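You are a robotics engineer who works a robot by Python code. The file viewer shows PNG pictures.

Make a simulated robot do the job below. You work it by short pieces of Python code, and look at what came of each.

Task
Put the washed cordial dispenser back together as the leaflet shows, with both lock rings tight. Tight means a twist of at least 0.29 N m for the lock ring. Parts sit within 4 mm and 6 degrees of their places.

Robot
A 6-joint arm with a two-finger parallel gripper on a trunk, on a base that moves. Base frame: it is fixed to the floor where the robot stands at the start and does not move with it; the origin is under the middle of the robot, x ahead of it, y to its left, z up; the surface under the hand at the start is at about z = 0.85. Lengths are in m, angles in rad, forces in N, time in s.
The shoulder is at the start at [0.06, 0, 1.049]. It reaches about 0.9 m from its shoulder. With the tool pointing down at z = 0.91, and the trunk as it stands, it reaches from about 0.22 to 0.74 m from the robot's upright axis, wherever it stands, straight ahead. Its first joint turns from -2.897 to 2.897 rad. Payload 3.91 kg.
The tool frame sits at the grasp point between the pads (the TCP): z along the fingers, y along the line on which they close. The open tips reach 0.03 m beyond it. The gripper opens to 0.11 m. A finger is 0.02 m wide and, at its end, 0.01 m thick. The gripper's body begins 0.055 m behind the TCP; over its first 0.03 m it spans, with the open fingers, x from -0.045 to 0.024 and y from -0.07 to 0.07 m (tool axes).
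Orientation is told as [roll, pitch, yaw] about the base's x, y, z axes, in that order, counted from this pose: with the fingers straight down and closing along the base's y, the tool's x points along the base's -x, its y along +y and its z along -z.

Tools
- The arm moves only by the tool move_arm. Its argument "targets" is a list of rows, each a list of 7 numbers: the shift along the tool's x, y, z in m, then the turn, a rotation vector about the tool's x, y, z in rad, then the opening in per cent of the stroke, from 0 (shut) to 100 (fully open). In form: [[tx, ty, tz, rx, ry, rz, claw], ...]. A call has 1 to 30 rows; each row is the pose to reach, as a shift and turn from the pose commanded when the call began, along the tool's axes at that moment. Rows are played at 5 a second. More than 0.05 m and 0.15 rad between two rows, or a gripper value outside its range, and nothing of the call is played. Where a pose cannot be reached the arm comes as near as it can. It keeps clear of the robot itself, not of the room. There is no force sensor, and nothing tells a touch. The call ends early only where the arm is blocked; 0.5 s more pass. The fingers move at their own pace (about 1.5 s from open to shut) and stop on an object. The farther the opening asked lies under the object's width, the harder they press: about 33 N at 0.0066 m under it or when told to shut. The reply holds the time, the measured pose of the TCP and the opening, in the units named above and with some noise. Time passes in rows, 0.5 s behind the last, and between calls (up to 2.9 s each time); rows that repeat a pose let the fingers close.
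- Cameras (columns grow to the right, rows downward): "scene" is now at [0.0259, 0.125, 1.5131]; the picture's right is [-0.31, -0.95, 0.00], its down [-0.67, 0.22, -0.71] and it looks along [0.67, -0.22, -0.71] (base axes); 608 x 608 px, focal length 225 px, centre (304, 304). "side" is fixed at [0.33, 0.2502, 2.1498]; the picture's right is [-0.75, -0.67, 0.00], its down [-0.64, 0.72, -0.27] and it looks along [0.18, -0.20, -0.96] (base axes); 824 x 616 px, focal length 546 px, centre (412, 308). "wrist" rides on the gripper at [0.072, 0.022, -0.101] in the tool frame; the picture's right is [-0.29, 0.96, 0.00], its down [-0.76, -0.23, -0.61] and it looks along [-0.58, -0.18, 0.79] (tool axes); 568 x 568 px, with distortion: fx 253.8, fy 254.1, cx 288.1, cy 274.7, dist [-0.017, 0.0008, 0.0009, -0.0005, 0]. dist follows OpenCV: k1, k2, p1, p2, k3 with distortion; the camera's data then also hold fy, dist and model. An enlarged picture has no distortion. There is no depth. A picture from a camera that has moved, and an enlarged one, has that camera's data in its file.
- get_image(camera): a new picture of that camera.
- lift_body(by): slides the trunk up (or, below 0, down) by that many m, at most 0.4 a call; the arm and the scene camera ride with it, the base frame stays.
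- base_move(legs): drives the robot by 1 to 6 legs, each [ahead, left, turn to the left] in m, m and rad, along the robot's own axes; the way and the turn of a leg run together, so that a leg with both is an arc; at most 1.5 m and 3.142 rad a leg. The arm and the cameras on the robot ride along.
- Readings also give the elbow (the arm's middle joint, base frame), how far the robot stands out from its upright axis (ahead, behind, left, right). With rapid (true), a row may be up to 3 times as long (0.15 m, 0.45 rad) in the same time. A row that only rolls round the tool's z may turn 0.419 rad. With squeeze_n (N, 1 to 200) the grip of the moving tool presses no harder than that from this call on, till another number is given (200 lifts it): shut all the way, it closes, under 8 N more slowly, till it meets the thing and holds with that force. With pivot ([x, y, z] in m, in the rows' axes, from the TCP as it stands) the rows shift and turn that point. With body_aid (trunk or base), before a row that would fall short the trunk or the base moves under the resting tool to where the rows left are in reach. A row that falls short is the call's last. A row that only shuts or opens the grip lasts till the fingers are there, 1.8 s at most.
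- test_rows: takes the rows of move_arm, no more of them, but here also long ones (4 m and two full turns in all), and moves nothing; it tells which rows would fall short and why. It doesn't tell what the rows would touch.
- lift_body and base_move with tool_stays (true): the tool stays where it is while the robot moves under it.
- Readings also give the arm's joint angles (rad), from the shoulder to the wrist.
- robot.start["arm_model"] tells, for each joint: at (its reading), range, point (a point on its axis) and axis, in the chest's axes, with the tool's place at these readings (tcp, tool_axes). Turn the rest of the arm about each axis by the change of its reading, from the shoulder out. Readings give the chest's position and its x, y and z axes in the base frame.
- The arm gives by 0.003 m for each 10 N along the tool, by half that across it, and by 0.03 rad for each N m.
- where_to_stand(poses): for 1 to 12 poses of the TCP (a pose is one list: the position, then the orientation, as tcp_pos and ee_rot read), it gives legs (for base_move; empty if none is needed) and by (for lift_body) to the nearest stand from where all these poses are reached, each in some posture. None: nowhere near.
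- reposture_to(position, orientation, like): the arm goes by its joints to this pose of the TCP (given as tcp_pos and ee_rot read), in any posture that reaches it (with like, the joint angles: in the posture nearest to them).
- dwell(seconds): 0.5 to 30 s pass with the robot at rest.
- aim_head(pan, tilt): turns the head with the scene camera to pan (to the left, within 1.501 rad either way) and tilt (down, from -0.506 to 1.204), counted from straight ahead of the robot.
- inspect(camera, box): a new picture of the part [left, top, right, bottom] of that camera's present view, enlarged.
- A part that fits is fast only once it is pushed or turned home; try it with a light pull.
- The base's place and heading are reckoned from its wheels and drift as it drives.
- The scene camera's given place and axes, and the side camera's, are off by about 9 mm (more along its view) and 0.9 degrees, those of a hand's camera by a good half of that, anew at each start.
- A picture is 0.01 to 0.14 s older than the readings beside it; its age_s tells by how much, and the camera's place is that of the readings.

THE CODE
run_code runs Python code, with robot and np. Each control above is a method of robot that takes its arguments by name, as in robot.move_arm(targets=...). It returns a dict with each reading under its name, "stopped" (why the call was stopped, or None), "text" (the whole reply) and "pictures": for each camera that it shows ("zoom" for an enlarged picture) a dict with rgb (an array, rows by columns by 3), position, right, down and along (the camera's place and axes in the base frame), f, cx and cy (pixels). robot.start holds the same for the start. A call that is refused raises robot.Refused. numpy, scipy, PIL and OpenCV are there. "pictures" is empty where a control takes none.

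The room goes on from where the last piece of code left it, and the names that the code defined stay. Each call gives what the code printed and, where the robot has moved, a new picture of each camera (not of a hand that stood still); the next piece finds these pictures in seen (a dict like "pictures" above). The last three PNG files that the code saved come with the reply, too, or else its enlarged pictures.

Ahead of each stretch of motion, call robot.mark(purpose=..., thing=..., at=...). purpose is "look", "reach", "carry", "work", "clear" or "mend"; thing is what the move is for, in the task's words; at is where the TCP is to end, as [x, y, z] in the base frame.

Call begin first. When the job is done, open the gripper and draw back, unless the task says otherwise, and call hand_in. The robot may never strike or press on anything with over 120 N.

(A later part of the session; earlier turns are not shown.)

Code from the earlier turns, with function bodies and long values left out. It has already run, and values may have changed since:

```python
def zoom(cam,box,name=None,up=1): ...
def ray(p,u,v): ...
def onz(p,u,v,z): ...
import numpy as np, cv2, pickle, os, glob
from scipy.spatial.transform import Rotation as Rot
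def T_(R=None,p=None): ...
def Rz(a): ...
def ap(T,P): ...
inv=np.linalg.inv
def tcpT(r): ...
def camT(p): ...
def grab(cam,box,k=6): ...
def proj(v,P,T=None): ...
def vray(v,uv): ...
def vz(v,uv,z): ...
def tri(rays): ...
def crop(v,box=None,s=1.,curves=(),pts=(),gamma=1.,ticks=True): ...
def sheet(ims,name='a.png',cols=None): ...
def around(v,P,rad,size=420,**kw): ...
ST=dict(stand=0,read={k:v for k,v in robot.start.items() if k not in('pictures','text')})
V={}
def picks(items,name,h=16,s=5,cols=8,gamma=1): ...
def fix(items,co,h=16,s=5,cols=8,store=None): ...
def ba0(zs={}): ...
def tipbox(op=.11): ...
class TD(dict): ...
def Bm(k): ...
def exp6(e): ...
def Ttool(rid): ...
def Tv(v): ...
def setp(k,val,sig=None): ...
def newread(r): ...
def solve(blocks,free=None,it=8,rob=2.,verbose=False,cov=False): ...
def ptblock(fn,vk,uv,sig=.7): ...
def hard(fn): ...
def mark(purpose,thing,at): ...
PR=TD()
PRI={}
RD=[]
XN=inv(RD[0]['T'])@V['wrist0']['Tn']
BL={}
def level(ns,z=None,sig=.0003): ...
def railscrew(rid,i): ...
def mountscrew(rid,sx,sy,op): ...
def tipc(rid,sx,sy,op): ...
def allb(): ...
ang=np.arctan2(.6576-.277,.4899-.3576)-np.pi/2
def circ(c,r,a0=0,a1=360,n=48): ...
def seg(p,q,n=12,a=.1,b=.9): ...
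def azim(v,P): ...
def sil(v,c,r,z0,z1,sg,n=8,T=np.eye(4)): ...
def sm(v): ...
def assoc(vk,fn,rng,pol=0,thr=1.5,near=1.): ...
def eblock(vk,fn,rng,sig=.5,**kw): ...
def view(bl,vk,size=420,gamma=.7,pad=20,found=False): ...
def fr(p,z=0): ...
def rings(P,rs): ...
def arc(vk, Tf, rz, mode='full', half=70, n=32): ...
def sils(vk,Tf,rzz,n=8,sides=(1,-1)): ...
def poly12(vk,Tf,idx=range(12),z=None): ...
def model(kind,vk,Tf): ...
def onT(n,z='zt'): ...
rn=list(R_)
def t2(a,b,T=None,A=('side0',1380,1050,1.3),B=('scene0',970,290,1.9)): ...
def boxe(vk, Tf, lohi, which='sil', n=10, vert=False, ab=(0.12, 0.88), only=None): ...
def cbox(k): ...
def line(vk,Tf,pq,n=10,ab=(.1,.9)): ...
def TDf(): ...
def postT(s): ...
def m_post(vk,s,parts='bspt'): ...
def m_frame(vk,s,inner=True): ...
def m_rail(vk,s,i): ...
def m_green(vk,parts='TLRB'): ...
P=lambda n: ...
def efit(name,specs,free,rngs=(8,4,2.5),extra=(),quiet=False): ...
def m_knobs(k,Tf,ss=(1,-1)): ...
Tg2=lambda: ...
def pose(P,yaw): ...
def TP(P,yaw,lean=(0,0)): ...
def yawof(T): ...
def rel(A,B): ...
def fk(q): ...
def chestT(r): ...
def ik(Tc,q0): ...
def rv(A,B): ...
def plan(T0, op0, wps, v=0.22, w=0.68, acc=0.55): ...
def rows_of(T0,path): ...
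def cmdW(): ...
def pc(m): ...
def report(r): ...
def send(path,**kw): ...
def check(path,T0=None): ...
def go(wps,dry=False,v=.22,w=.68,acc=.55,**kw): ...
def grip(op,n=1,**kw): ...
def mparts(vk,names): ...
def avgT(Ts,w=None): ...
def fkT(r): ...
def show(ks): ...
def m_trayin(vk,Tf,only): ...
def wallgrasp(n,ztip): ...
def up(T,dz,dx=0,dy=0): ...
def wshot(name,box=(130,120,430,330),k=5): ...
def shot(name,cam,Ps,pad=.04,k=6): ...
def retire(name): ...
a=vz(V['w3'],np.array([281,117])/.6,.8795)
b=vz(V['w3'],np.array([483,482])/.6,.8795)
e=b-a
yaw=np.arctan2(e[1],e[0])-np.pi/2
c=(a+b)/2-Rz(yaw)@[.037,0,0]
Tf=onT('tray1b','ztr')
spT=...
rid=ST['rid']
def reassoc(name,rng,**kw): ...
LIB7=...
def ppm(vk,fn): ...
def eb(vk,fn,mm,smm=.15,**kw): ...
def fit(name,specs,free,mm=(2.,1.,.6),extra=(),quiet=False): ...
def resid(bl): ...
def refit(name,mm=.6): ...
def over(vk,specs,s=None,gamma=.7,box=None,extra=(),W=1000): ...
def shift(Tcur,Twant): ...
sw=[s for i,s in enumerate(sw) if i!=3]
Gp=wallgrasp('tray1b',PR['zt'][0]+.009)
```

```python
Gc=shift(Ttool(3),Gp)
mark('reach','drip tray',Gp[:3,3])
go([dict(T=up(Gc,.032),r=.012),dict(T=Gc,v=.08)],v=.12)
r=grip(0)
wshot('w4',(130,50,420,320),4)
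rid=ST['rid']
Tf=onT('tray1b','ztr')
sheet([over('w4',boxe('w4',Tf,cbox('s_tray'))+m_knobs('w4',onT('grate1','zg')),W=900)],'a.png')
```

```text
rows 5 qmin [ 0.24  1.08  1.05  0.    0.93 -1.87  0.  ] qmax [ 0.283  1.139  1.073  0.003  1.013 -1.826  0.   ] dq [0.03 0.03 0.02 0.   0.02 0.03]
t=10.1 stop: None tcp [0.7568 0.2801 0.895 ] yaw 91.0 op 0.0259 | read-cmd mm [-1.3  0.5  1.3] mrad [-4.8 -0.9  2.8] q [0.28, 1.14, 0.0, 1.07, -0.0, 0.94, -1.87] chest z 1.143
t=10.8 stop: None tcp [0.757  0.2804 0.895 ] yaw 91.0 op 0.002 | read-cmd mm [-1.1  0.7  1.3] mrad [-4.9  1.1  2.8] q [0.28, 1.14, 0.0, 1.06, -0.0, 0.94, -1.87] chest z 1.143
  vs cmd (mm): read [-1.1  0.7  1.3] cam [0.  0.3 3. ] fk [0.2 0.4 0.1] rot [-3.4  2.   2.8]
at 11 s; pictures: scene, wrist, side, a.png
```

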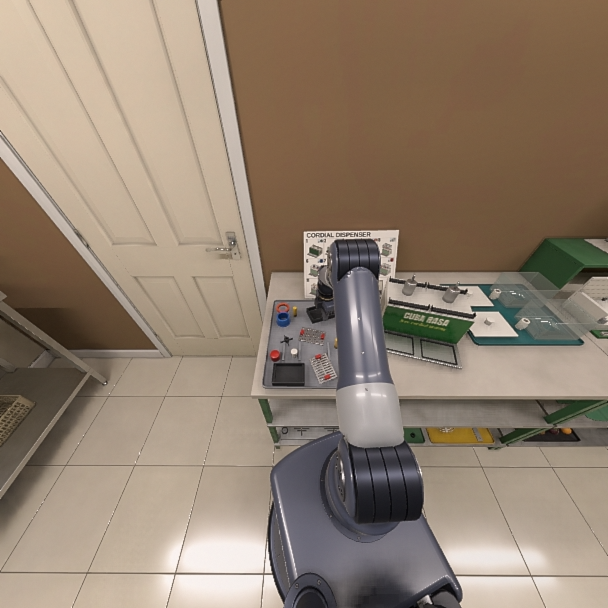

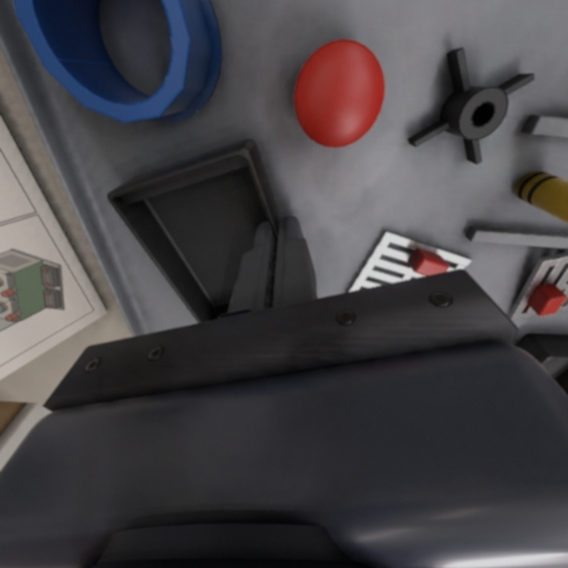

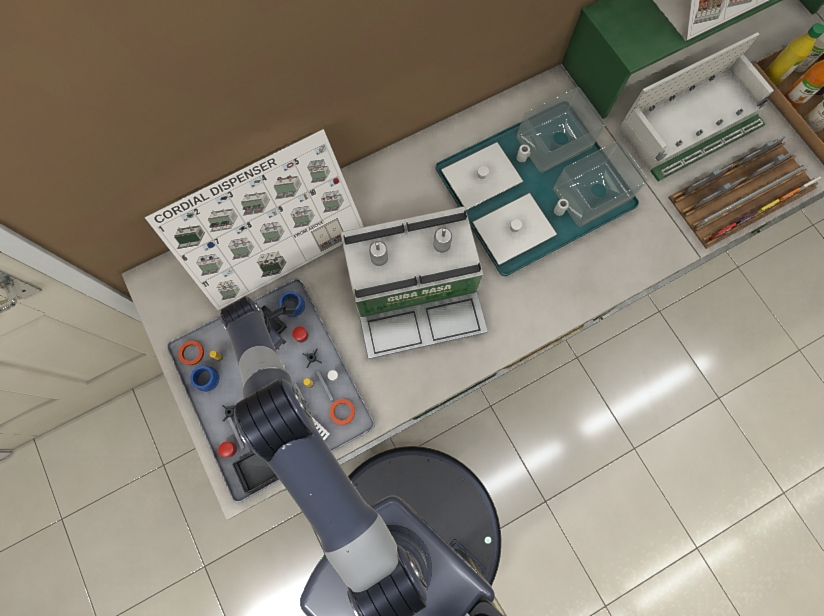

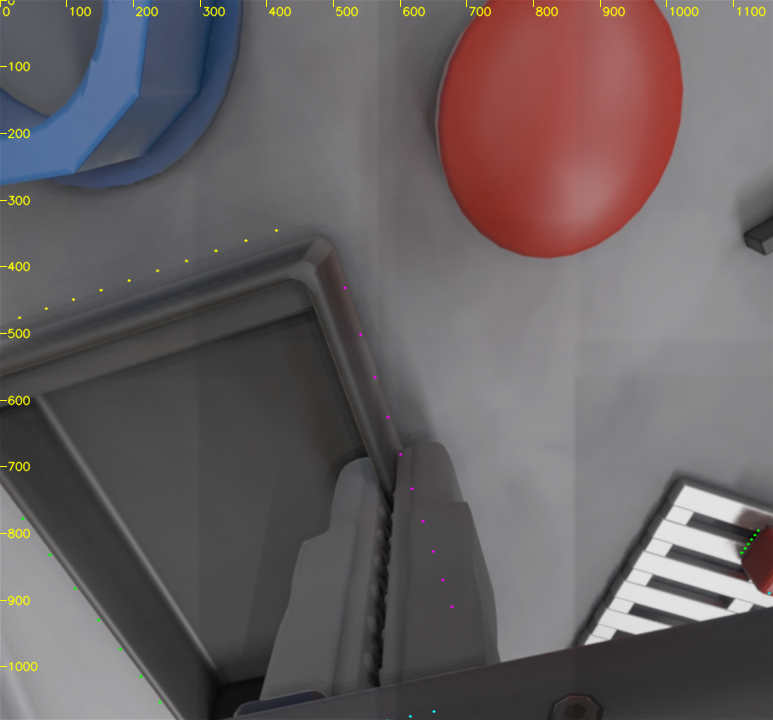

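```python
LIB8=r'''
def bpts(lo,hi,d=.008):
    g=np.meshgrid(*[np.linspace(a,b,max(2,int(np.ceil((b-a)/d))+1)) for a,b in zip(lo,hi)],indexing='ij');P=np.stack(g,-1).reshape(-1,3)
    return P[np.any((np.abs(P-lo)<1e-9)|(np.abs(P-hi)<1e-9),1)]
def cpts(r,z0,z1,n=24): return np.vstack([circ([0,0,z],r,n=n) for z in np.linspace(z0,z1,max(2,int((z1-z0)/.01)+1))])
BODY=np.vstack([bpts([-.024,-.051,-.1],[.024,.051,-.055],.01),bpts([-.046,-.015,-.095],[-.02,.015,-.06],.01),cpts(.04,-.14,-.1),cpts(.06,-.26,-.16),bpts([.06,0,-.137],[.102,.046,-.095],.012)])
def fingers(op):
    h=op/2;F=np.vstack([bpts([-.01,h,.01],[.01,h+.01,.03],.005),bpts([-.011,h,-.042],[.011,h+.0145,.012],.007),bpts([-.012,h,-.068],[.012,h+.017,-.042],.009)]);return np.vstack([F,F*[1,-1,1]])
def sdbox(T,lo,hi):
    Ti=inv(T);c=(np.array(lo)+hi)/2;h=(np.array(hi)-lo)/2
    def f(P):
        q=np.abs(ap(Ti,P)-c)-h;return np.linalg.norm(np.maximum(q,0),axis=1)+np.minimum(q.max(1),0)
    return f
def sdcyl(c,r,z0,z1):
    c=np.array(c[:2])
    def f(P):
        q=np.c_[np.linalg.norm(P[:,:2]-c,axis=1)-r,np.abs(P[:,2]-(z0+z1)/2)-(z1-z0)/2];return np.linalg.norm(np.maximum(q,0),axis=1)+np.minimum(q.max(1),0)
    return f
def sdwalls(T,lo,hi,t=.003):
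    fs=[sdbox(T,[lo[0],lo[1],lo[2]],[lo[0]+t,hi[1],hi[2]]),sdbox(T,[hi[0]-t,lo[1],lo[2]],hi),sdbox(T,lo,[hi[0],lo[1]+t,hi[2]]),sdbox(T,[lo[0],hi[1]-t,lo[2]],hi)]
    return lambda P:np.min([f(P) for f in fs],0)
def clear(path,held=None,minop=0,skip=(),T0=None,lim=.02):
    Ts=[(cmdW() if T0 is None else T0,ST['op'])]+list(path);res={}
    for (A,oa),(B,ob) in zip(Ts[:-1],Ts[1:]):
        for u in(.34,.67,1):
            T=A@exp6(rel(A,B)*u);op=max(minop,(oa+(ob-oa)*u)*.0011)
            for nm,P in(('body',BODY),('fing',fingers(op)),('held',held)):
                if P is None: continue
                Q=ap(T,P)
                for k,f in OB.items():
                    if k in skip: continue
                    d=f(Q).min();res[nm+'-'+k]=min(res.get(nm+'-'+k,9),d)
    print('clear mm:',{k:round(d*1000,1) for k,d in sorted(res.items(),key=lambda x:x[1]) if d<lim});return min(res.values())
def inD(P,yaw=0): return ap(TDf(),P)
def heldT(rid,h): return lambda:Ttool(rid)@H0[h]@exp6(PR[h])
'''
exec(LIB8);open('lib8.py','w').write(LIB8)
OB={};H0={}
OB['table']=sdbox(fr([0,0,ang]),[.30,-1,.8],[.97,.78,.8545])
OB['house']=sdbox(TDf(),[-.091,-.149,.85],[.072,.149,1.0003])
OB['rails']=(lambda a,b:(lambda P:np.minimum(a(P),b(P))))(sdbox(TDf(),[-.0825,-.142,1],[-.066,.142,1.02]),sdbox(TDf(),[.047,-.142,1],[.063,.142,1.02]))
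OB['plate']=sdbox(TDf(),[-.195,-.149,.85],[-.09,.149,.8635])
for s,n in((1,'L'),(-1,'R')):
    c=postT(s)()[:3,3];OB['post'+n]=sdcyl(c,.0198,1,1.0555);OB['pin'+n]=sdcyl(c,.004,1,1.0865)
for n in rn:
    r_,h_=dict(ring=(.029,.0095),blue=(.03,.035),red=(.0172,.0265),yel=(.008,.052),wh=(.012,.034),imp=(.028,.018))[n[:-1]];OB[n]=sdcyl(PR[n],r_,.85,.8545+h_)
OB['tray2']=sdwalls(onT('tray2')(),[-.0375,-.055,0],[.0375,.055,.025])
for n in('grate1','grate2'): OB[n]=sdbox(onT(n)(),[-.033,-.051,0],[.033,.051,.016 if n=='grate1' else .021])
a,b,c=P('lfBL'),P('lfTL'),P('lfTR');ex=(c-b)/np.linalg.norm(c-b);ey=b-a-ex*((b-a)@ex);ey/=np.linalg.norm(ey)
OB['leaflet']=sdbox(T_(np.c_[ex,ey,np.cross(ex,ey)],a),[0,0,-.004],[.42,.30,.002])
def wshot(name,box=(130,120,430,330),k=5):
    v=grab('wrist',box,k);V[name]=v;r=RD[ST['rid']]
    if 'avg' not in r:
        Tw=v['Tn']@inv(XN);r['T0']=r['T'];r['Tw']=Tw;r['T']=avgT([r['T'],Tw,fkT(r)],[1,1,1.5]);r['avg']=1
        PRI['t%d'%ST['rid']]=(np.zeros(6),np.r_[[.0007]*3,[.0012]*3]);PRI['s%d'%ST['rid']]=(np.zeros(6),np.r_[[.001]*3,[.0005]*3])
    return v
rid=ST['rid']
fit('w4',[arc('w4',onT('red2'),lambda:(PR['s_red'][0],PR['s_red'][1]),(10,150)),arc('w4',onT('blue2'),lambda:(PR['s_blue'][3],0),(-50,60),n=60)]+boxe('w4',onT('grate1','zg'),cbox('s_grate'),only=['-yT'],ab=(.55,.95))+boxe('w4',onT('grate1','zg'),cbox('s_grate'),only=['+xT'],ab=(.05,.5)),['t%d'%rid],mm=(2.5,1.2,.6))
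H0['h_tray1']=inv(Ttool(rid))@onT('tray1b','ztr')();setp('h_tray1',np.zeros(6),[.001,.001,.001,.01,.02,.01]);print(H0['h_tray1'])
def frameT(s): return postT(s)()@T_(p=[PR['s_fr'][0],0,PR['zp'][0]+PR['ztr'][0]-PR['zt'][0]])
Pl=frameT(1)@inv(H0['h_tray1']);Pl=TP(Pl[:3,3],PR['D'][2]+np.pi/2);print(Pl[:3,3])
via=inD([-.195,.25,.985])
wps=[dict(T=up(cmdW(),.09),r=.05),dict(T=TP(via,PR['D'][2]+np.pi/2+.15),r=.09),dict(T=up(Pl,.07),r=.045),dict(T=up(Pl,.016),v=.12)]
path=plan(cmdW(),0,wps);check(path)
trayP=ap(H0['h_tray1'],bpts([-.0375,-.055,-.001],[.0375,.055,.024]))
clear(path[1:],trayP,.003,T0=path[0][0])
```

```text
w4 {'t5': [0.0004, 0.0, 0.0002, 0.0002, -0.0002, 0.0007]} sd {'t5': [0.1, 0.1, 0.2, 1.2, 1.1, 0.9]}
    res(0.1mm) {'w4': '-1 0 -1 0'}
[[-0.001  -1.      0.0013 -0.0004]
 [-1.      0.001   0.0017 -0.0368]
 [-0.0017 -0.0013 -1.      0.0393]
 [ 0.      0.      0.      1.    ]]
[0.5217 0.0829 0.9039]
rows 13 qmin [ 0.28  0.74  1.07  0.    0.74 -1.87  0.  ] qmax [ 0.851  1.119  1.566  0.002  1.042 -1.622  0.   ] dq [0.09 0.09 0.14 0.   0.07 0.1 ]
clear mm: {'held-blue2': np.float64(14.5), 'held-plate': np.float64(15.9), 'held-house': np.float64(17.1), 'held-table': np.float64(19.9)}
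at 11 s; pictures: none, as the robot has not moved
```

```python
mark('carry','drip tray',Pl[:3,3])
go(wps);rid=ST['rid']
wshot('w5',(60,40,420,330),4)
shot('scene5','scene',[frameT(1)[:3,3],frameT(-1)[:3,3],inD([0,.07,1.05])],.06)
shot('side5','side',[frameT(1)[:3,3]],.07)
Th=heldT(rid,'h_tray1')
def ov(vk): return boxe(vk,Th,cbox('s_tray'))+m_frame(vk,1)+m_frame(vk,-1)+m_green(vk)
sheet([over('w5',ov('w5'),W=1000)],'a.png')
sheet([over('scene5',ov('scene5'),W=700,box='auto'),over('side5',ov('side5'),W=700)],'b.png')
```

```text
rows 13 qmin [ 0.28  0.74  1.07  0.    0.74 -1.87  0.  ] qmax [ 0.851  1.119  1.566  0.002  1.042 -1.622  0.   ] dq [0.09 0.09 0.14 0.   0.07 0.1 ]
t=14.4 stop: None tcp [0.5213 0.0842 0.9187] yaw 54.9 op 0.002 | read-cmd mm [-0.4  1.3 -1.2] mrad [ 1.7  2.5 -2.4] q [0.85, 0.9, 0.0, 1.49, -0.0, 0.75, -1.8] chest z 1.143
at 14 s; pictures: scene, wrist, side, a.png, b.png
```

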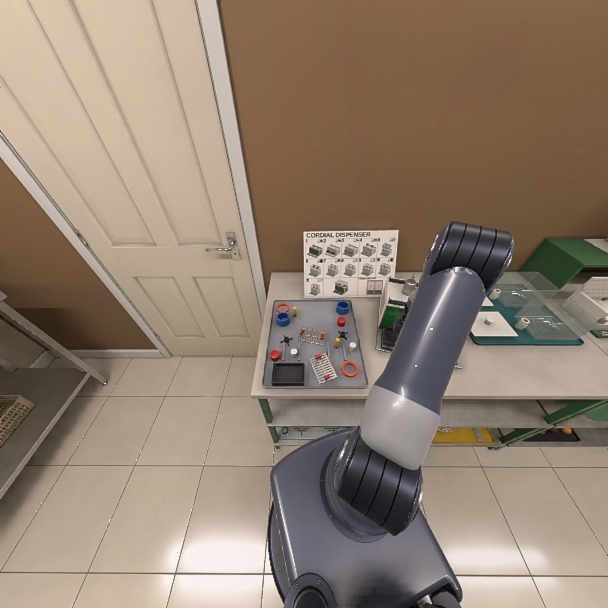

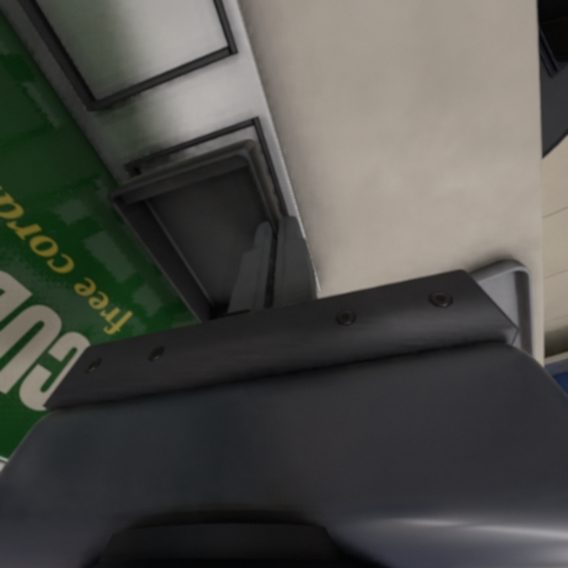

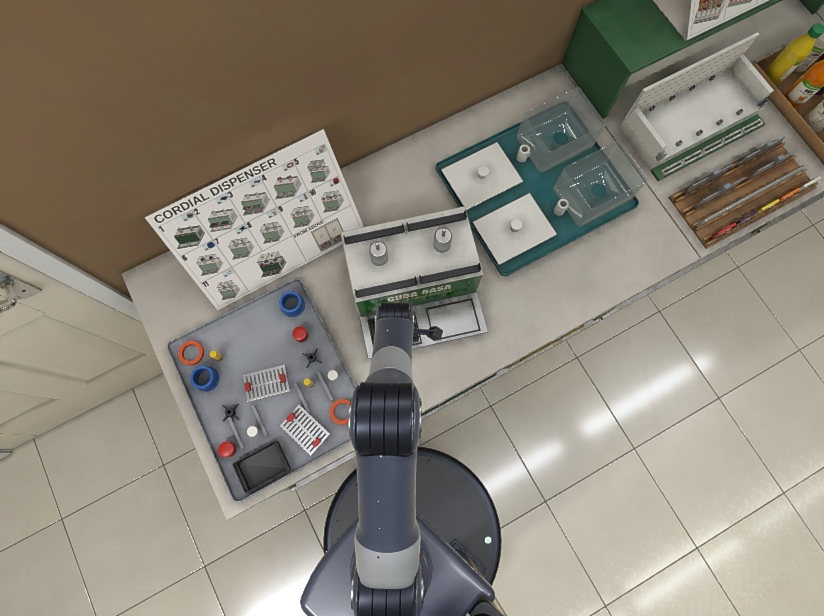

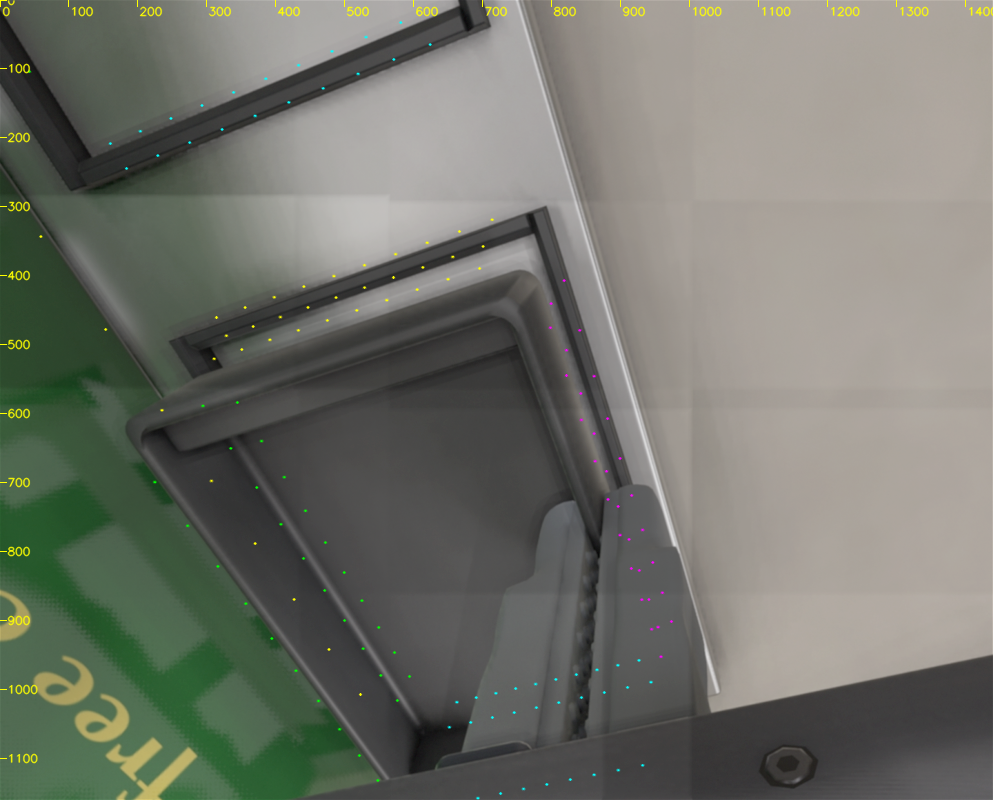

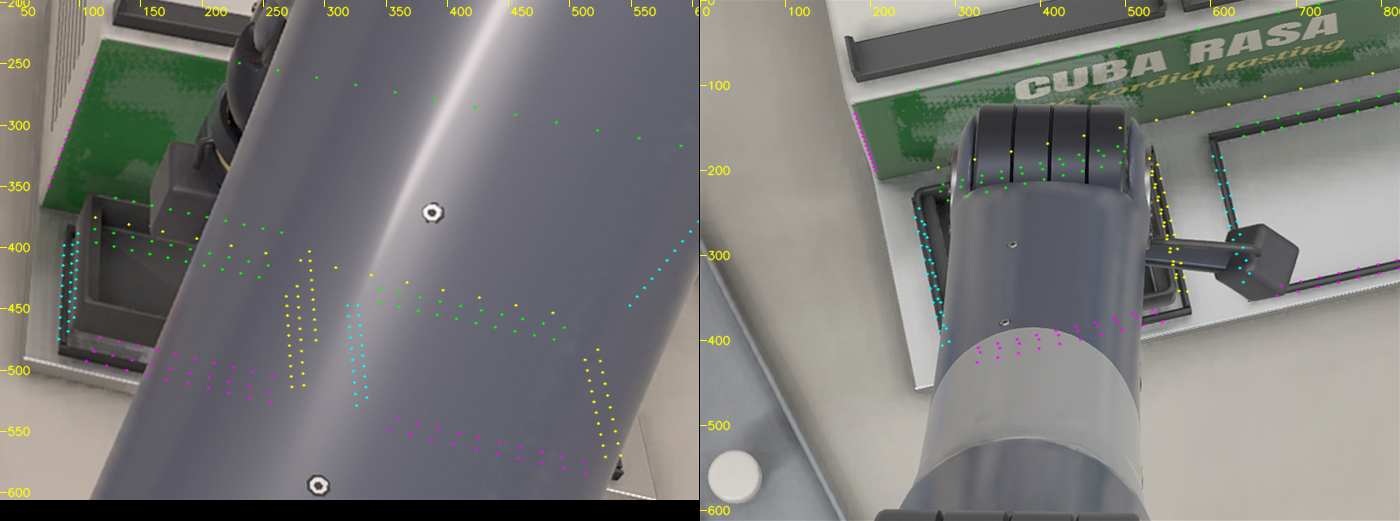

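```python
LIB9=r'''
def rbox(vk,Tf,lohi,rho,only=None,n=10,ab=(.12,.88)):
    # silhouette edges of a box with rounded edges; rho() -> (bottom, top) radius
    c=ap(inv(Tf()),Tv(V[vk])[:3,3]);lo,hi=lohi();out=[]
    vis=lambda a,s:(c[a]>hi[a]) if s>0 else (c[a]<lo[a])
    for a in(0,1):
        for s in(1,-1):
            for zs in(1,-1):
                nm=('+' if s>0 else '-')+'xy'[a]+('T' if zs>0 else 'B')
                if (nm in only) if only is not None else (vis(a,s)!=vis(2,zs)):
                    e=np.array([hi[a] if s>0 else lo[a],hi[2] if zs>0 else lo[2]]);d=c[[a,2]]-e;d/=np.linalg.norm(d);nn=np.array([-d[1],d[0]]);nn*=np.sign(nn@[s,zs])
                    def f(a=a,s=s,zs=zs,nn=nn):
                        lo,hi=lohi();r=rho()[int(zs>0)];p=np.array(lo,float);q=np.array(hi,float)
                        p[a]=q[a]=(hi[a] if s>0 else lo[a])+r*(nn[0]-s);p[2]=q[2]=(hi[2] if zs>0 else lo[2])+r*(nn[1]-zs)
                        return ap(Tf(),seg(p,q,n,*ab))
                    out.append((vk,f))
    return out
def m_tray(vk,Tf,**kw): return rbox(vk,Tf,cbox('s_tray'),lambda:PR['r_tray'],**kw)
def frT(s): return lambda:postT(s)()@T_(p=[PR['s_fr'][0],0,PR['zp'][0]])
def m_fro(vk,s,only,**kw):
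    S=lambda:PR['s_fr'];return boxe(vk,frT(s),lambda:([-S()[1]/2,-S()[2]/2,0],[S()[1]/2,S()[2]/2,S()[3]]),only=only,**kw)
def m_fri(vk,s,only,**kw):
    S=lambda:PR['s_fr'];return boxe(vk,frT(s),lambda:([-S()[1]/2+S()[4],-S()[2]/2+S()[4],0],[S()[1]/2-S()[4],S()[2]/2-S()[4],S()[3]*PR['k_fr'][0]]),only=only,**kw)
'''
exec(LIB9);open('lib9.py','w').write(LIB9)
sheet([crop(V['w5'],[550,0,950,520],s=1.5,gamma=.6),crop(V['w5'],[50,170,450,690],s=1.5,gamma=.6)],'b.png')
setp('r_tray',[.003,.001],.002);setp('s_tray',[.075,.110,.025],.002)
for n in('tray1','tray2'):
    ks=['side0','scene0','scene1','wrist1']
    fit(n,sum([m_tray(k,onT(n)) for k in ks],[]),[n,'s_tray','r_tray'],mm=(1.,.8))
# drop the old sharp-box sightings of the trays
def uses(b):
    PR.log=set();b();u=PR.log;PR.log=None;return u
for k in('scene1','wrist1'): BL[k]=[b for b in BL[k] if 'ztr' not in uses(b)]
Tf=onT('tray1b')
spT=m_tray('w3',Tf,only=['+xT','-yB'])+m_tray('w3',Tf,only=['-xT'],ab=(.1,.55))+m_tray('w3',Tf,only=['+yT'],ab=(.1,.5))+m_tray('side3',Tf,only=['-xB'],ab=(.08,.6))+m_tray('scene3',Tf,only=['-xB'],ab=(.3,.9))+m_tray('scene3',Tf,only=['+yT'])
fit('tray1b',spT,['tray1b'],mm=(1.5,.8))
solve(BL['tray1']+BL['tray2']+BL['tray1b'],['tray1','tray2','tray1b','s_tray','r_tray']);print(PR['s_tray'],PR['r_tray']);resid('tray1b');resid('tray2')
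PR['ztr'][:]=PR['zt']
H0['h_tray1']=inv(Ttool(5))@onT('tray1b')()
shot('sideL','side',[frameT(1)[:3,3]],.07) if 0 else None
wshot('w5',(40,0,330,330),4)
sf=m_fro('w5',-1,['+yT'])+m_fri('w5',-1,['+yT'])+m_fro('w5',-1,['+xT'],ab=(.55,.95))+m_fri('w5',-1,['+xB'],ab=(.55,.95))+m_fro('w5',-1,['-xT'],ab=(.7,.95))+m_fri('w5',-1,['-xB'],ab=(.7,.95))+m_fro('w5',1,['-yB'])+m_fri('w5',1,['-yT'])+m_fro('w5',1,['-xT'],ab=(.05,.45))
fit('w5',sf,['t%d'%rid],mm=(2,1,.6))
st=m_tray('w5',Th,only=['-yB'])+m_tray('w5',Th,only=['+xT'],ab=(.1,.7))+m_tray('w5',Th,only=['-xB'],ab=(.05,.35))
fit('h_tray1',st,['h_tray1'],mm=(1.5,.8))
sheet([over('w5',sf+st,W=1000)],'a.png')
```

```text
tray1 {'r_tray': [0.0024, 0.0018], 's_tray': [0.0753, 0.11, 0.0257], 'tray1': [0.8097, 0.3092, 0.0146]} sd {'r_tray': [0.5, 1.1], 's_tray': [0.3, 0.2, 0.6], 'tray1': [0.1, 0.1, 2.0]}
    res(0.1mm) {'side0': '0 0 0 -1', 'scene0': '0 2 0 1', 'scene1': '0 1 -1 0', 'wrist1': '0 -1 0 0'}
tray2 {'r_tray': [0.002, -0.001], 's_tray': [0.0739, 0.1095, 0.0249], 'tray2': [0.5613, 0.4959, -0.3343]} sd {'r_tray': [0.3, 1.5], 's_tray': [0.2, 0.2, 0.9], 'tray2': [0.1, 0.1, 1.7]}
    res(0.1mm) {'side0': '2 -1 1 0', 'scene0': '-4 3 -2 0', 'scene1': '-5 -1 2 -1', 'wrist1': '3 0 -1 1'}
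tray1b {'tray1b': [0.7943, 0.2807, 0.0178]} sd {'tray1b': [0.1, 0.1, 2.7]}
    res(0.1mm) {'w3': '-3 2 6 -3', 'side3': '0', 'scene3': '1 -4'}
[0.0744 0.1095 0.0245] [ 0.0019 -0.0011]
    res(0.1mm) {'w3': '-1 1 4 -2', 'side3': '-2', 'scene3': '0 -5'}
    res(0.1mm) {'side0': '7 -1 1 0', 'scene0': '-1 3 -1 0', 'scene1': '-2 -2 2 -2', 'wrist1': '8 0 -1 1'}
w5 {'t6': [0.0007, -0.0009, -0.0009, 0.0007, 0.0006, 0.0003]} sd {'t6': [0.1, 0.1, 0.2, 1.2, 1.2, 0.9]}
    res(0.1mm) {'w5': '-3 0 0 1 _ _ 1 1 2'}
h_tray1 {'h_tray1': [0.0, -0.0003, -0.0009, 0.0029, 0.007, 0.0024]} sd {'h_tray1': [0.3, 0.1, 0.5, 6.6, 17.3, 3.7]}
    res(0.1mm) {'w5': '0 1 0'}
at 14 s; pictures: b.png, a.png
```

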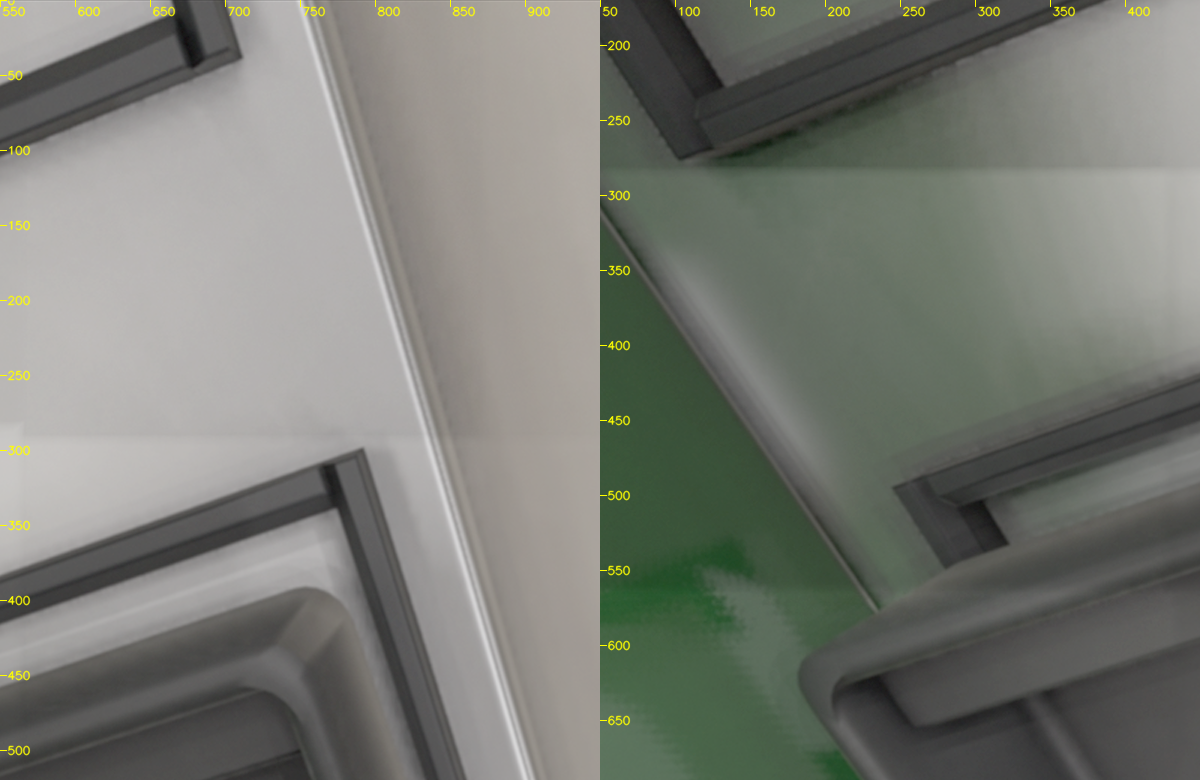

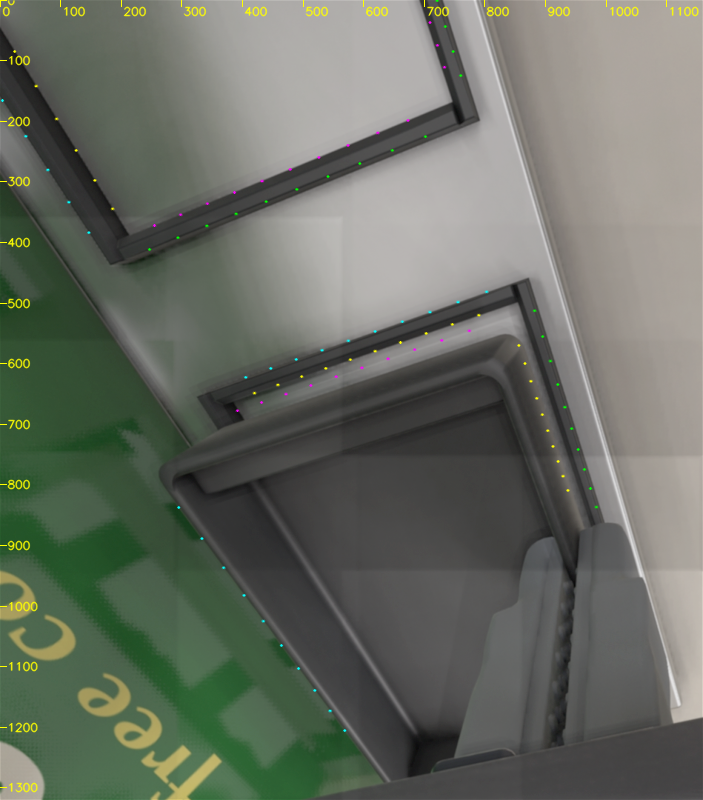

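```python
import matplotlib;matplotlib.use('Agg')
```

```text
Traceback (most recent call last):
  File "code36", line 1, in <module>
    import matplotlib;matplotlib.use('Agg')
    ^^^^^^^^^^^^^^^^^
ModuleNotFoundError: No module named 'matplotlib'
at 14 s; pictures: none, as the robot has not moved
```

```python
def strip(vk,fn,mm=6,W=300,gamma=.6,H=200):
    # picture straightened along a model edge; the red ticks mark the model edge, yellow ones each mm
    v=V[vk];uv=proj(v,fn());k=ppm(vk,fn);t=np.gradient(uv,axis=0);t/=np.linalg.norm(t,axis=1)[:,None];nn=np.c_[-t[:,1],t[:,0]]
    x=np.linspace(0,len(uv)-1,W);I=lambda A:np.stack([np.interp(x,np.arange(len(uv)),A[:,i]) for i in(0,1)],-1)
    s=np.linspace(-mm,mm,H)*k;Q=(I(uv)[None]+s[:,None,None]*I(nn)[None]-.5).astype(np.float32)
    im=cv2.remap(v['rgb'],Q[...,0],Q[...,1],cv2.INTER_CUBIC);im=(255*(im/255.)**gamma).astype(np.uint8)
    for m in range(-int(mm),int(mm)+1):
        y=int(round((m+mm)/(2*mm)*(H-1)));c=(255,0,0) if m==0 else (255,255,0);L=25 if m==0 else 6
        im[y,:L]=c;im[y,-L:]=c
    cv2.putText(im,vk,(30,12),0,.4,(0,255,0),1);return im
PR['h_tray1'][:]=0;PR['r_tray'][:]=[.002,.001];PRI['r_tray']=(PR['r_tray'].copy(),np.array([.001,.0004]))
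L=[m_tray('w3',Tf,only=['-yB'])[0],m_tray('w3',Tf,only=['-yT'])[0],m_tray('w3',Tf,only=['+yT'])[0],m_tray('scene3',Tf,only=['+yT'])[0],
 m_tray('w5',Th,only=['-yB'])[0],m_tray('w5',Th,only=['-yT'])[0],m_tray('w5',Th,only=['+xT'])[0],m_tray('w5',Th,only=['-xT'])[0],
 m_tray('side5',Th,only=['+yT'])[0],m_tray('side5',Th,only=['-yT'])[0],m_tray('scene5',Th,only=['+yT'])[0],m_tray('scene5',Th,only=['+yB'])[0]]
sheet([strip(*s) for s in L],'a.png',4)
```

```text
at 14 s; pictures: a.png
```

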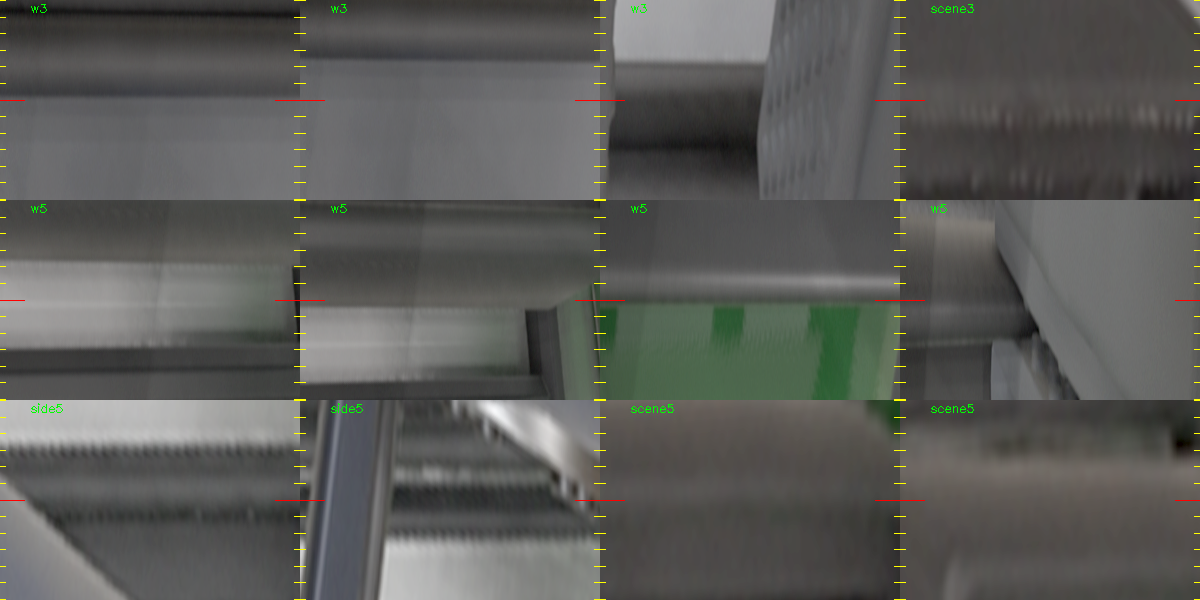

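```python
def auto(vk,Tf,lohi,names,inner=False):
    c=ap(inv(Tf()),Tv(V[vk])[:3,3]);lo,hi=lohi();o=[]
    for nm in names:
        if len(nm)==3: o.append(nm);continue
        a='xy'.index(nm[1]);outside=(c[a]>hi[a]) if nm[0]=='+' else (c[a]<lo[a]);o.append(nm+('B' if outside!=inner else 'T'))
    return o
_rbox=rbox;_boxe=boxe
def rbox(vk,Tf,lohi,rho,only=None,**kw): return _rbox(vk,Tf,lohi,rho,only=None if only is None else auto(vk,Tf,lohi,only),**kw)
def boxe(vk,Tf,lohi,only=None,inner=False,**kw): return _boxe(vk,Tf,lohi,only=None if only is None else auto(vk,Tf,lohi,only,inner),**kw)
def m_fri(vk,s,only,**kw):
    S=lambda:PR['s_fr'];return boxe(vk,frT(s),lambda:([-S()[1]/2+S()[4],-S()[2]/2+S()[4],0],[S()[1]/2-S()[4],S()[2]/2-S()[4],S()[3]*PR['k_fr'][0]]),only=only,inner=True,**kw)
PR['tray1b'][1]+=.0023
spT=m_tray('w3',Tf,only=['+x','-y'])+m_tray('w3',Tf,only=['-x'],ab=(.1,.55))+m_tray('w3',Tf,only=['+y'],ab=(.15,.45))+m_tray('side3',Tf,only=['-x'],ab=(.08,.6))+m_tray('scene3',Tf,only=['-x'],ab=(.3,.9))+m_tray('scene3',Tf,only=['+y'])
fit('tray1b',spT,['tray1b'],mm=(1.,.6))
solve(BL['tray1']+BL['tray2']+BL['tray1b'],['tray1','tray2','tray1b','s_tray','r_tray']);print(PR['s_tray'],PR['r_tray']);resid('tray1b')
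H0['h_tray1']=inv(Ttool(5))@onT('tray1b')();print(H0['h_tray1'][:3,3])
sf=m_fro('w5',-1,['+y'])+m_fri('w5',-1,['+y'])+m_fro('w5',-1,['+x'],ab=(.55,.95))+m_fri('w5',-1,['+x'],ab=(.55,.95))+m_fro('w5',-1,['-x'],ab=(.7,.95))+m_fri('w5',-1,['-x'],ab=(.7,.95))+m_fro('w5',1,['-y'])+m_fri('w5',1,['-y'])+m_fro('w5',1,['-x'],ab=(.05,.45))
st=m_tray('w5',Th,only=['-y'])+m_tray('w5',Th,only=['+x'],ab=(.1,.7))+m_tray('w5',Th,only=['-x'],ab=(.05,.35))
sheet([strip(*s,mm=4,H=160) for s in sf+st],'a.png',4)
```

```text
tray1b {'tray1b': [0.7946, 0.2827, 0.0127]} sd {'tray1b': [0.1, 0.1, 2.8]}
    res(0.1mm) {'w3': '-4 -2 0 6', 'side3': '-1', 'scene3': '2 3'}
[0.0746 0.1098 0.0256] [0.0018 0.0011]
    res(0.1mm) {'w3': '-1 0 0 -1', 'side3': '-1', 'scene3': '1 0'}
[-0.0024 -0.0369  0.0405]
at 14 s; pictures: a.png
```

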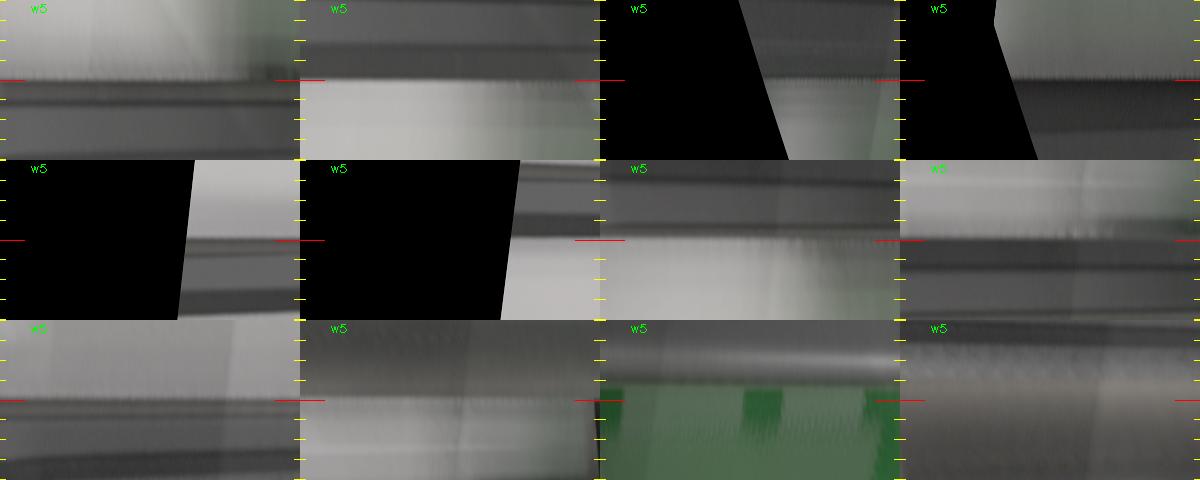

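```python
def frameT(s): return frT(s)()
H0['h_tray1'][1,3]=-.0360;setp('h_tray1',np.zeros(6),[.0004,.001,.001,.005,.02,.004])
fit('w5',sf,['t%d'%rid],mm=(1,.6))
fit('h_tray1',st[:2],['h_tray1'],mm=(1.,.6))
sd_=solve(allb(),it=3,cov=True);show(['wrist','B1','t3','t5','t6','D','zp','zt','s_fr','h_tray1'])
def corr(Tpart,Tgoal,tilt=True):
    M=Tgoal@inv(Tpart);e=np.r_[Tgoal[:3,3]-Tpart[:3,3],Rot.from_matrix(M[:3,:3]).as_rotvec()];print('move mm/mrad',np.round(e*1000,1))
    if not tilt:
        R=Rz(e[5]);M=T_(R,Tgoal[:3,3]-R@Tpart[:3,3])
    return M@cmdW()
Pc=corr(Th(),frameT(1))
mark('carry','drip tray',Pc[:3,3])
go([dict(T=up(Pc,.010),r=.002),dict(T=up(Pc,.0),v=.03)],v=.05)
rid=ST['rid'];Th=heldT(rid,'h_tray1')
wshot('w6',(40,20,330,330),4)
sf=m_fro('w6',-1,['+y'])+m_fri('w6',-1,['+y'])+m_fro('w6',-1,['+x'],ab=(.65,.95))+m_fri('w6',-1,['+x'],ab=(.65,.95))+m_fro('w6',-1,['-x'],ab=(.75,.95))+m_fri('w6',-1,['-x'],ab=(.75,.95))+m_fro('w6',1,['-y'])+m_fro('w6',1,['-x'],ab=(.05,.3))
fit('w6',sf,['t%d'%rid],mm=(2,1,.6))
print(np.round(rel(frameT(1),Th())*1000,1))
sheet([over('w6',sf+m_tray('w6',Th),W=1000)],'a.png')
```

```text
w5 {'t6': [0.0008, -0.001, -0.0007, 0.0005, 0.0005, -0.0004]} sd {'t6': [0.1, 0.1, 0.2, 1.2, 1.2, 0.9]}
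    res(0.1mm) {'w5': '0 0 0 1 0 _ 0 1 0'}
h_tray1 {'h_tray1': [0.0, 0.0001, 0.0002, 0.0002, 0.0009, -0.0006]} sd {'h_tray1': [0.4, 0.1, 0.5, 4.2, 18.6, 2.9]}
    res(0.1mm) {'w5': '0 0'}
wrist [ 0.004   0.0038 -0.0009 -0.0017  0.0028 -0.0114] [0.2 0.5 0.7 1.  1.2 1.3]
B1 [-0.0027 -0.0092  0.0032] [0.9 0.9 0.7]
t3 [-0.      0.0004 -0.0002  0.0005  0.      0.0003] [0.4 0.4 0.3 1.  1.1 0.8]
t5 [ 0.0001  0.0001  0.0002  0.0001 -0.0003  0.0005] [0.4 0.4 0.4 1.2 1.1 1. ]
t6 [ 0.0005 -0.0006 -0.0005  0.0003  0.0003 -0.0002] [0.4 0.4 0.4 1.2 1.2 0.9]
D [ 0.6297 -0.0812 -0.611 ] [0.7 0.7 1.6]
zp [0.8631] [0.7]
zt [0.8542] [0.7]
s_fr [-0.1457  0.0835  0.1184  0.007   0.0034] [0.2 0.1 0.1 0.2 0.1]
h_tray1 [ 0.     -0.      0.0002  0.0003  0.0015 -0.0009] [ 0.4  0.3  0.7  4.2 18.6  2.9]
move mm/mrad [ -0.3  -2.7 -17.3  -3.7  -2.3   1.6]
rows 3 qmin [ 0.85  0.92  1.48 -0.    0.71 -1.82  0.  ] qmax [ 0.855  0.943  1.487 -0.001  0.73  -1.815  0.   ] dq [0.   0.01 0.   0.   0.01 0.  ]
t=15.4 stop: None tcp [0.5216 0.0805 0.9024] yaw 54.9 op 0.002 | read-cmd mm [-0.1  0.5 -0.1] mrad [ 3.7 -1.4 -4.1] q [0.85, 0.94, 0.0, 1.48, 0.0, 0.71, -1.82] chest z 1.143
w6 {'t7': [0.0005, 0.0004, -0.0004, 0.0001, 0.0002, 0.0005]} sd {'t7': [0.1, 0.1, 0.2, 1.2, 1.2, 0.9]}
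    res(0.1mm) {'w6': '0 0 _ 0 _ _ 0 0'}
[ 0.1 -0.2  0.2  3.8 -2.9 -1.3]
at 15 s; pictures: scene, wrist, side, a.png
```

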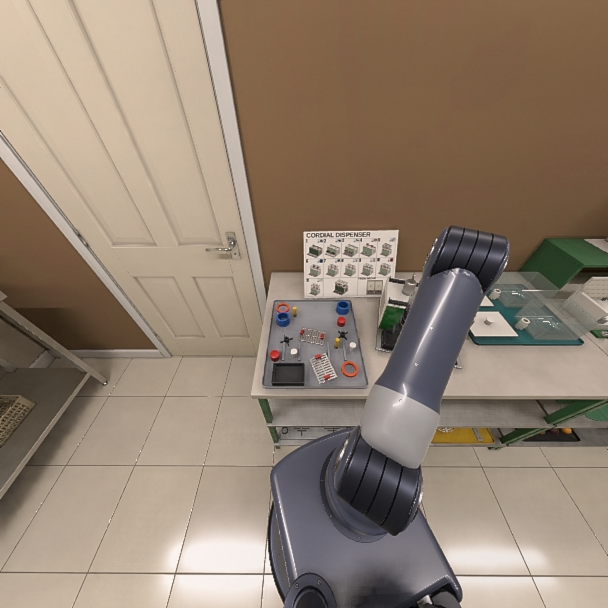

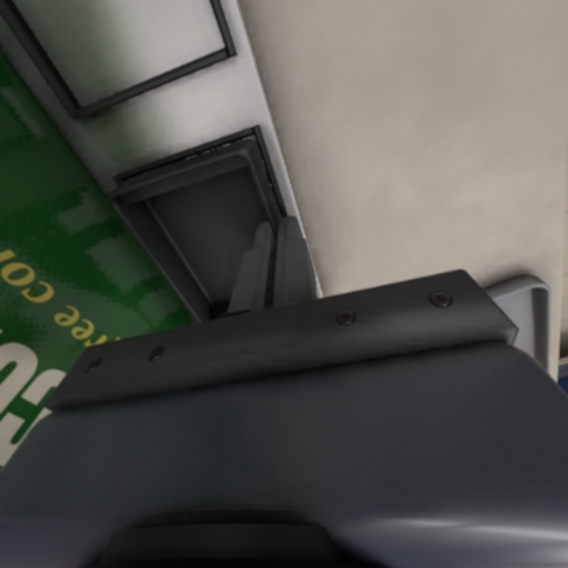

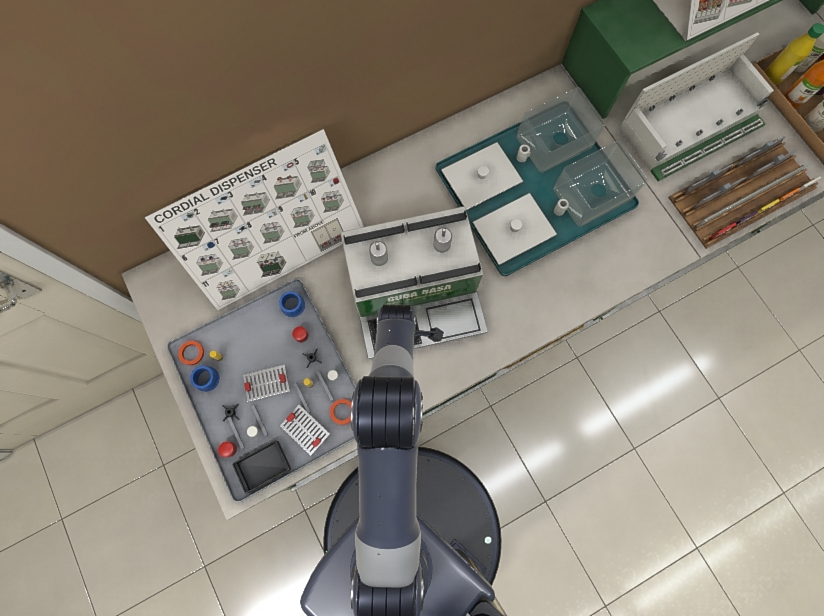

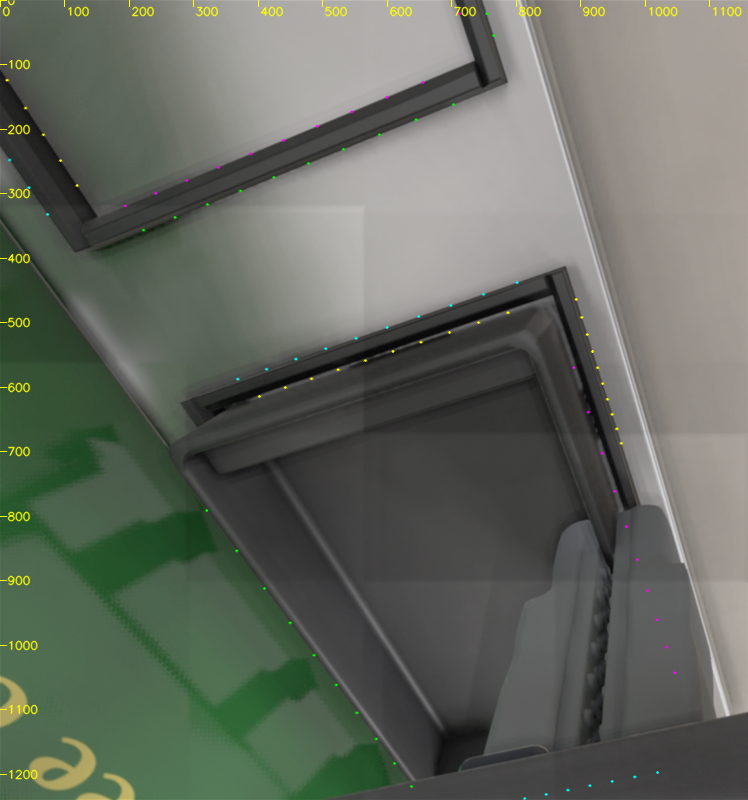

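```python
def trayOB(T): return sdwalls(T,[-.0375,-.055,0],[.0375,.055,.0256])
OB['trayL']=trayOB(frameT(1))
def wallgrasp(n,ztip):
    T=onT(n)();P=ap(T,[-PR['s_tray'][0]/2+.0015,0,0]);P[2]=ztip+.03;return TP(P,PR[n][2]+np.pi/2)
Gp=wallgrasp('tray2',.8685)
mark('clear','drip tray',up(cmdW(),.04)[:3,3])
grip(pc(.02))
wps=[dict(T=up(cmdW(),.075),r=.045),dict(T=up(Gp,.085),op=pc(.024),r=.05),dict(T=up(Gp,.03))]
path=plan(cmdW(),ST['op'],wps);assert clear(path)>.003
mark('reach','drip tray',Gp[:3,3])
go(wps);rid=ST['rid']
wshot('w7',(60,0,420,320),4)
shot('scene7','scene',[frameT(1)[:3,3],frameT(-1)[:3,3],inD([0,.07,1.05]),inD([0,-.07,1.05])],.06)
shot('side7','side',[frameT(1)[:3,3],frameT(-1)[:3,3]],.05)
Tf=onT('tray2')
sheet([over('w7',m_tray('w7',Tf)+m_knobs('w7',Tg2),W=900,extra=[ap(Gp,c) for c in tipbox(.024)])],'a.png')
sheet([over(k,m_tray(k,frT(1))+m_fro(k,-1,None),W=650,box='auto') for k in('scene7','side7')],'b.png')
```

```text
t=15.9 stop: None tcp [0.5219 0.0809 0.9026] yaw 54.9 op 0.02 | read-cmd mm [0.2 0.9 0.1] mrad [-4.5  4.4 -4.1] q [0.85, 0.94, 0.0, 1.49, -0.01, 0.7, -1.8] chest z 1.143
clear mm: {'fing-trayL': np.float64(7.6), 'fing-plate': np.float64(12.6)}
rows 14 qmin [-0.21  0.49  1.49 -0.    0.46 -1.82  0.  ] qmax [ 0.855  0.919  2.024 -0.001  0.825 -1.021  0.   ] dq [0.14 0.1  0.11 0.   0.09 0.11]
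t=19.9 stop: None tcp [0.5291 0.5083 0.9284] yaw 71.1 op 0.0239 | read-cmd mm [ 0.7  0.7 -0.1] mrad [-6.   1.   4.6] q [-0.22, 0.67, 0.0, 2.0, -0.01, 0.46, -1.01] chest z 1.143
at 20 s; pictures: scene, wrist, side, a.png, b.png
```

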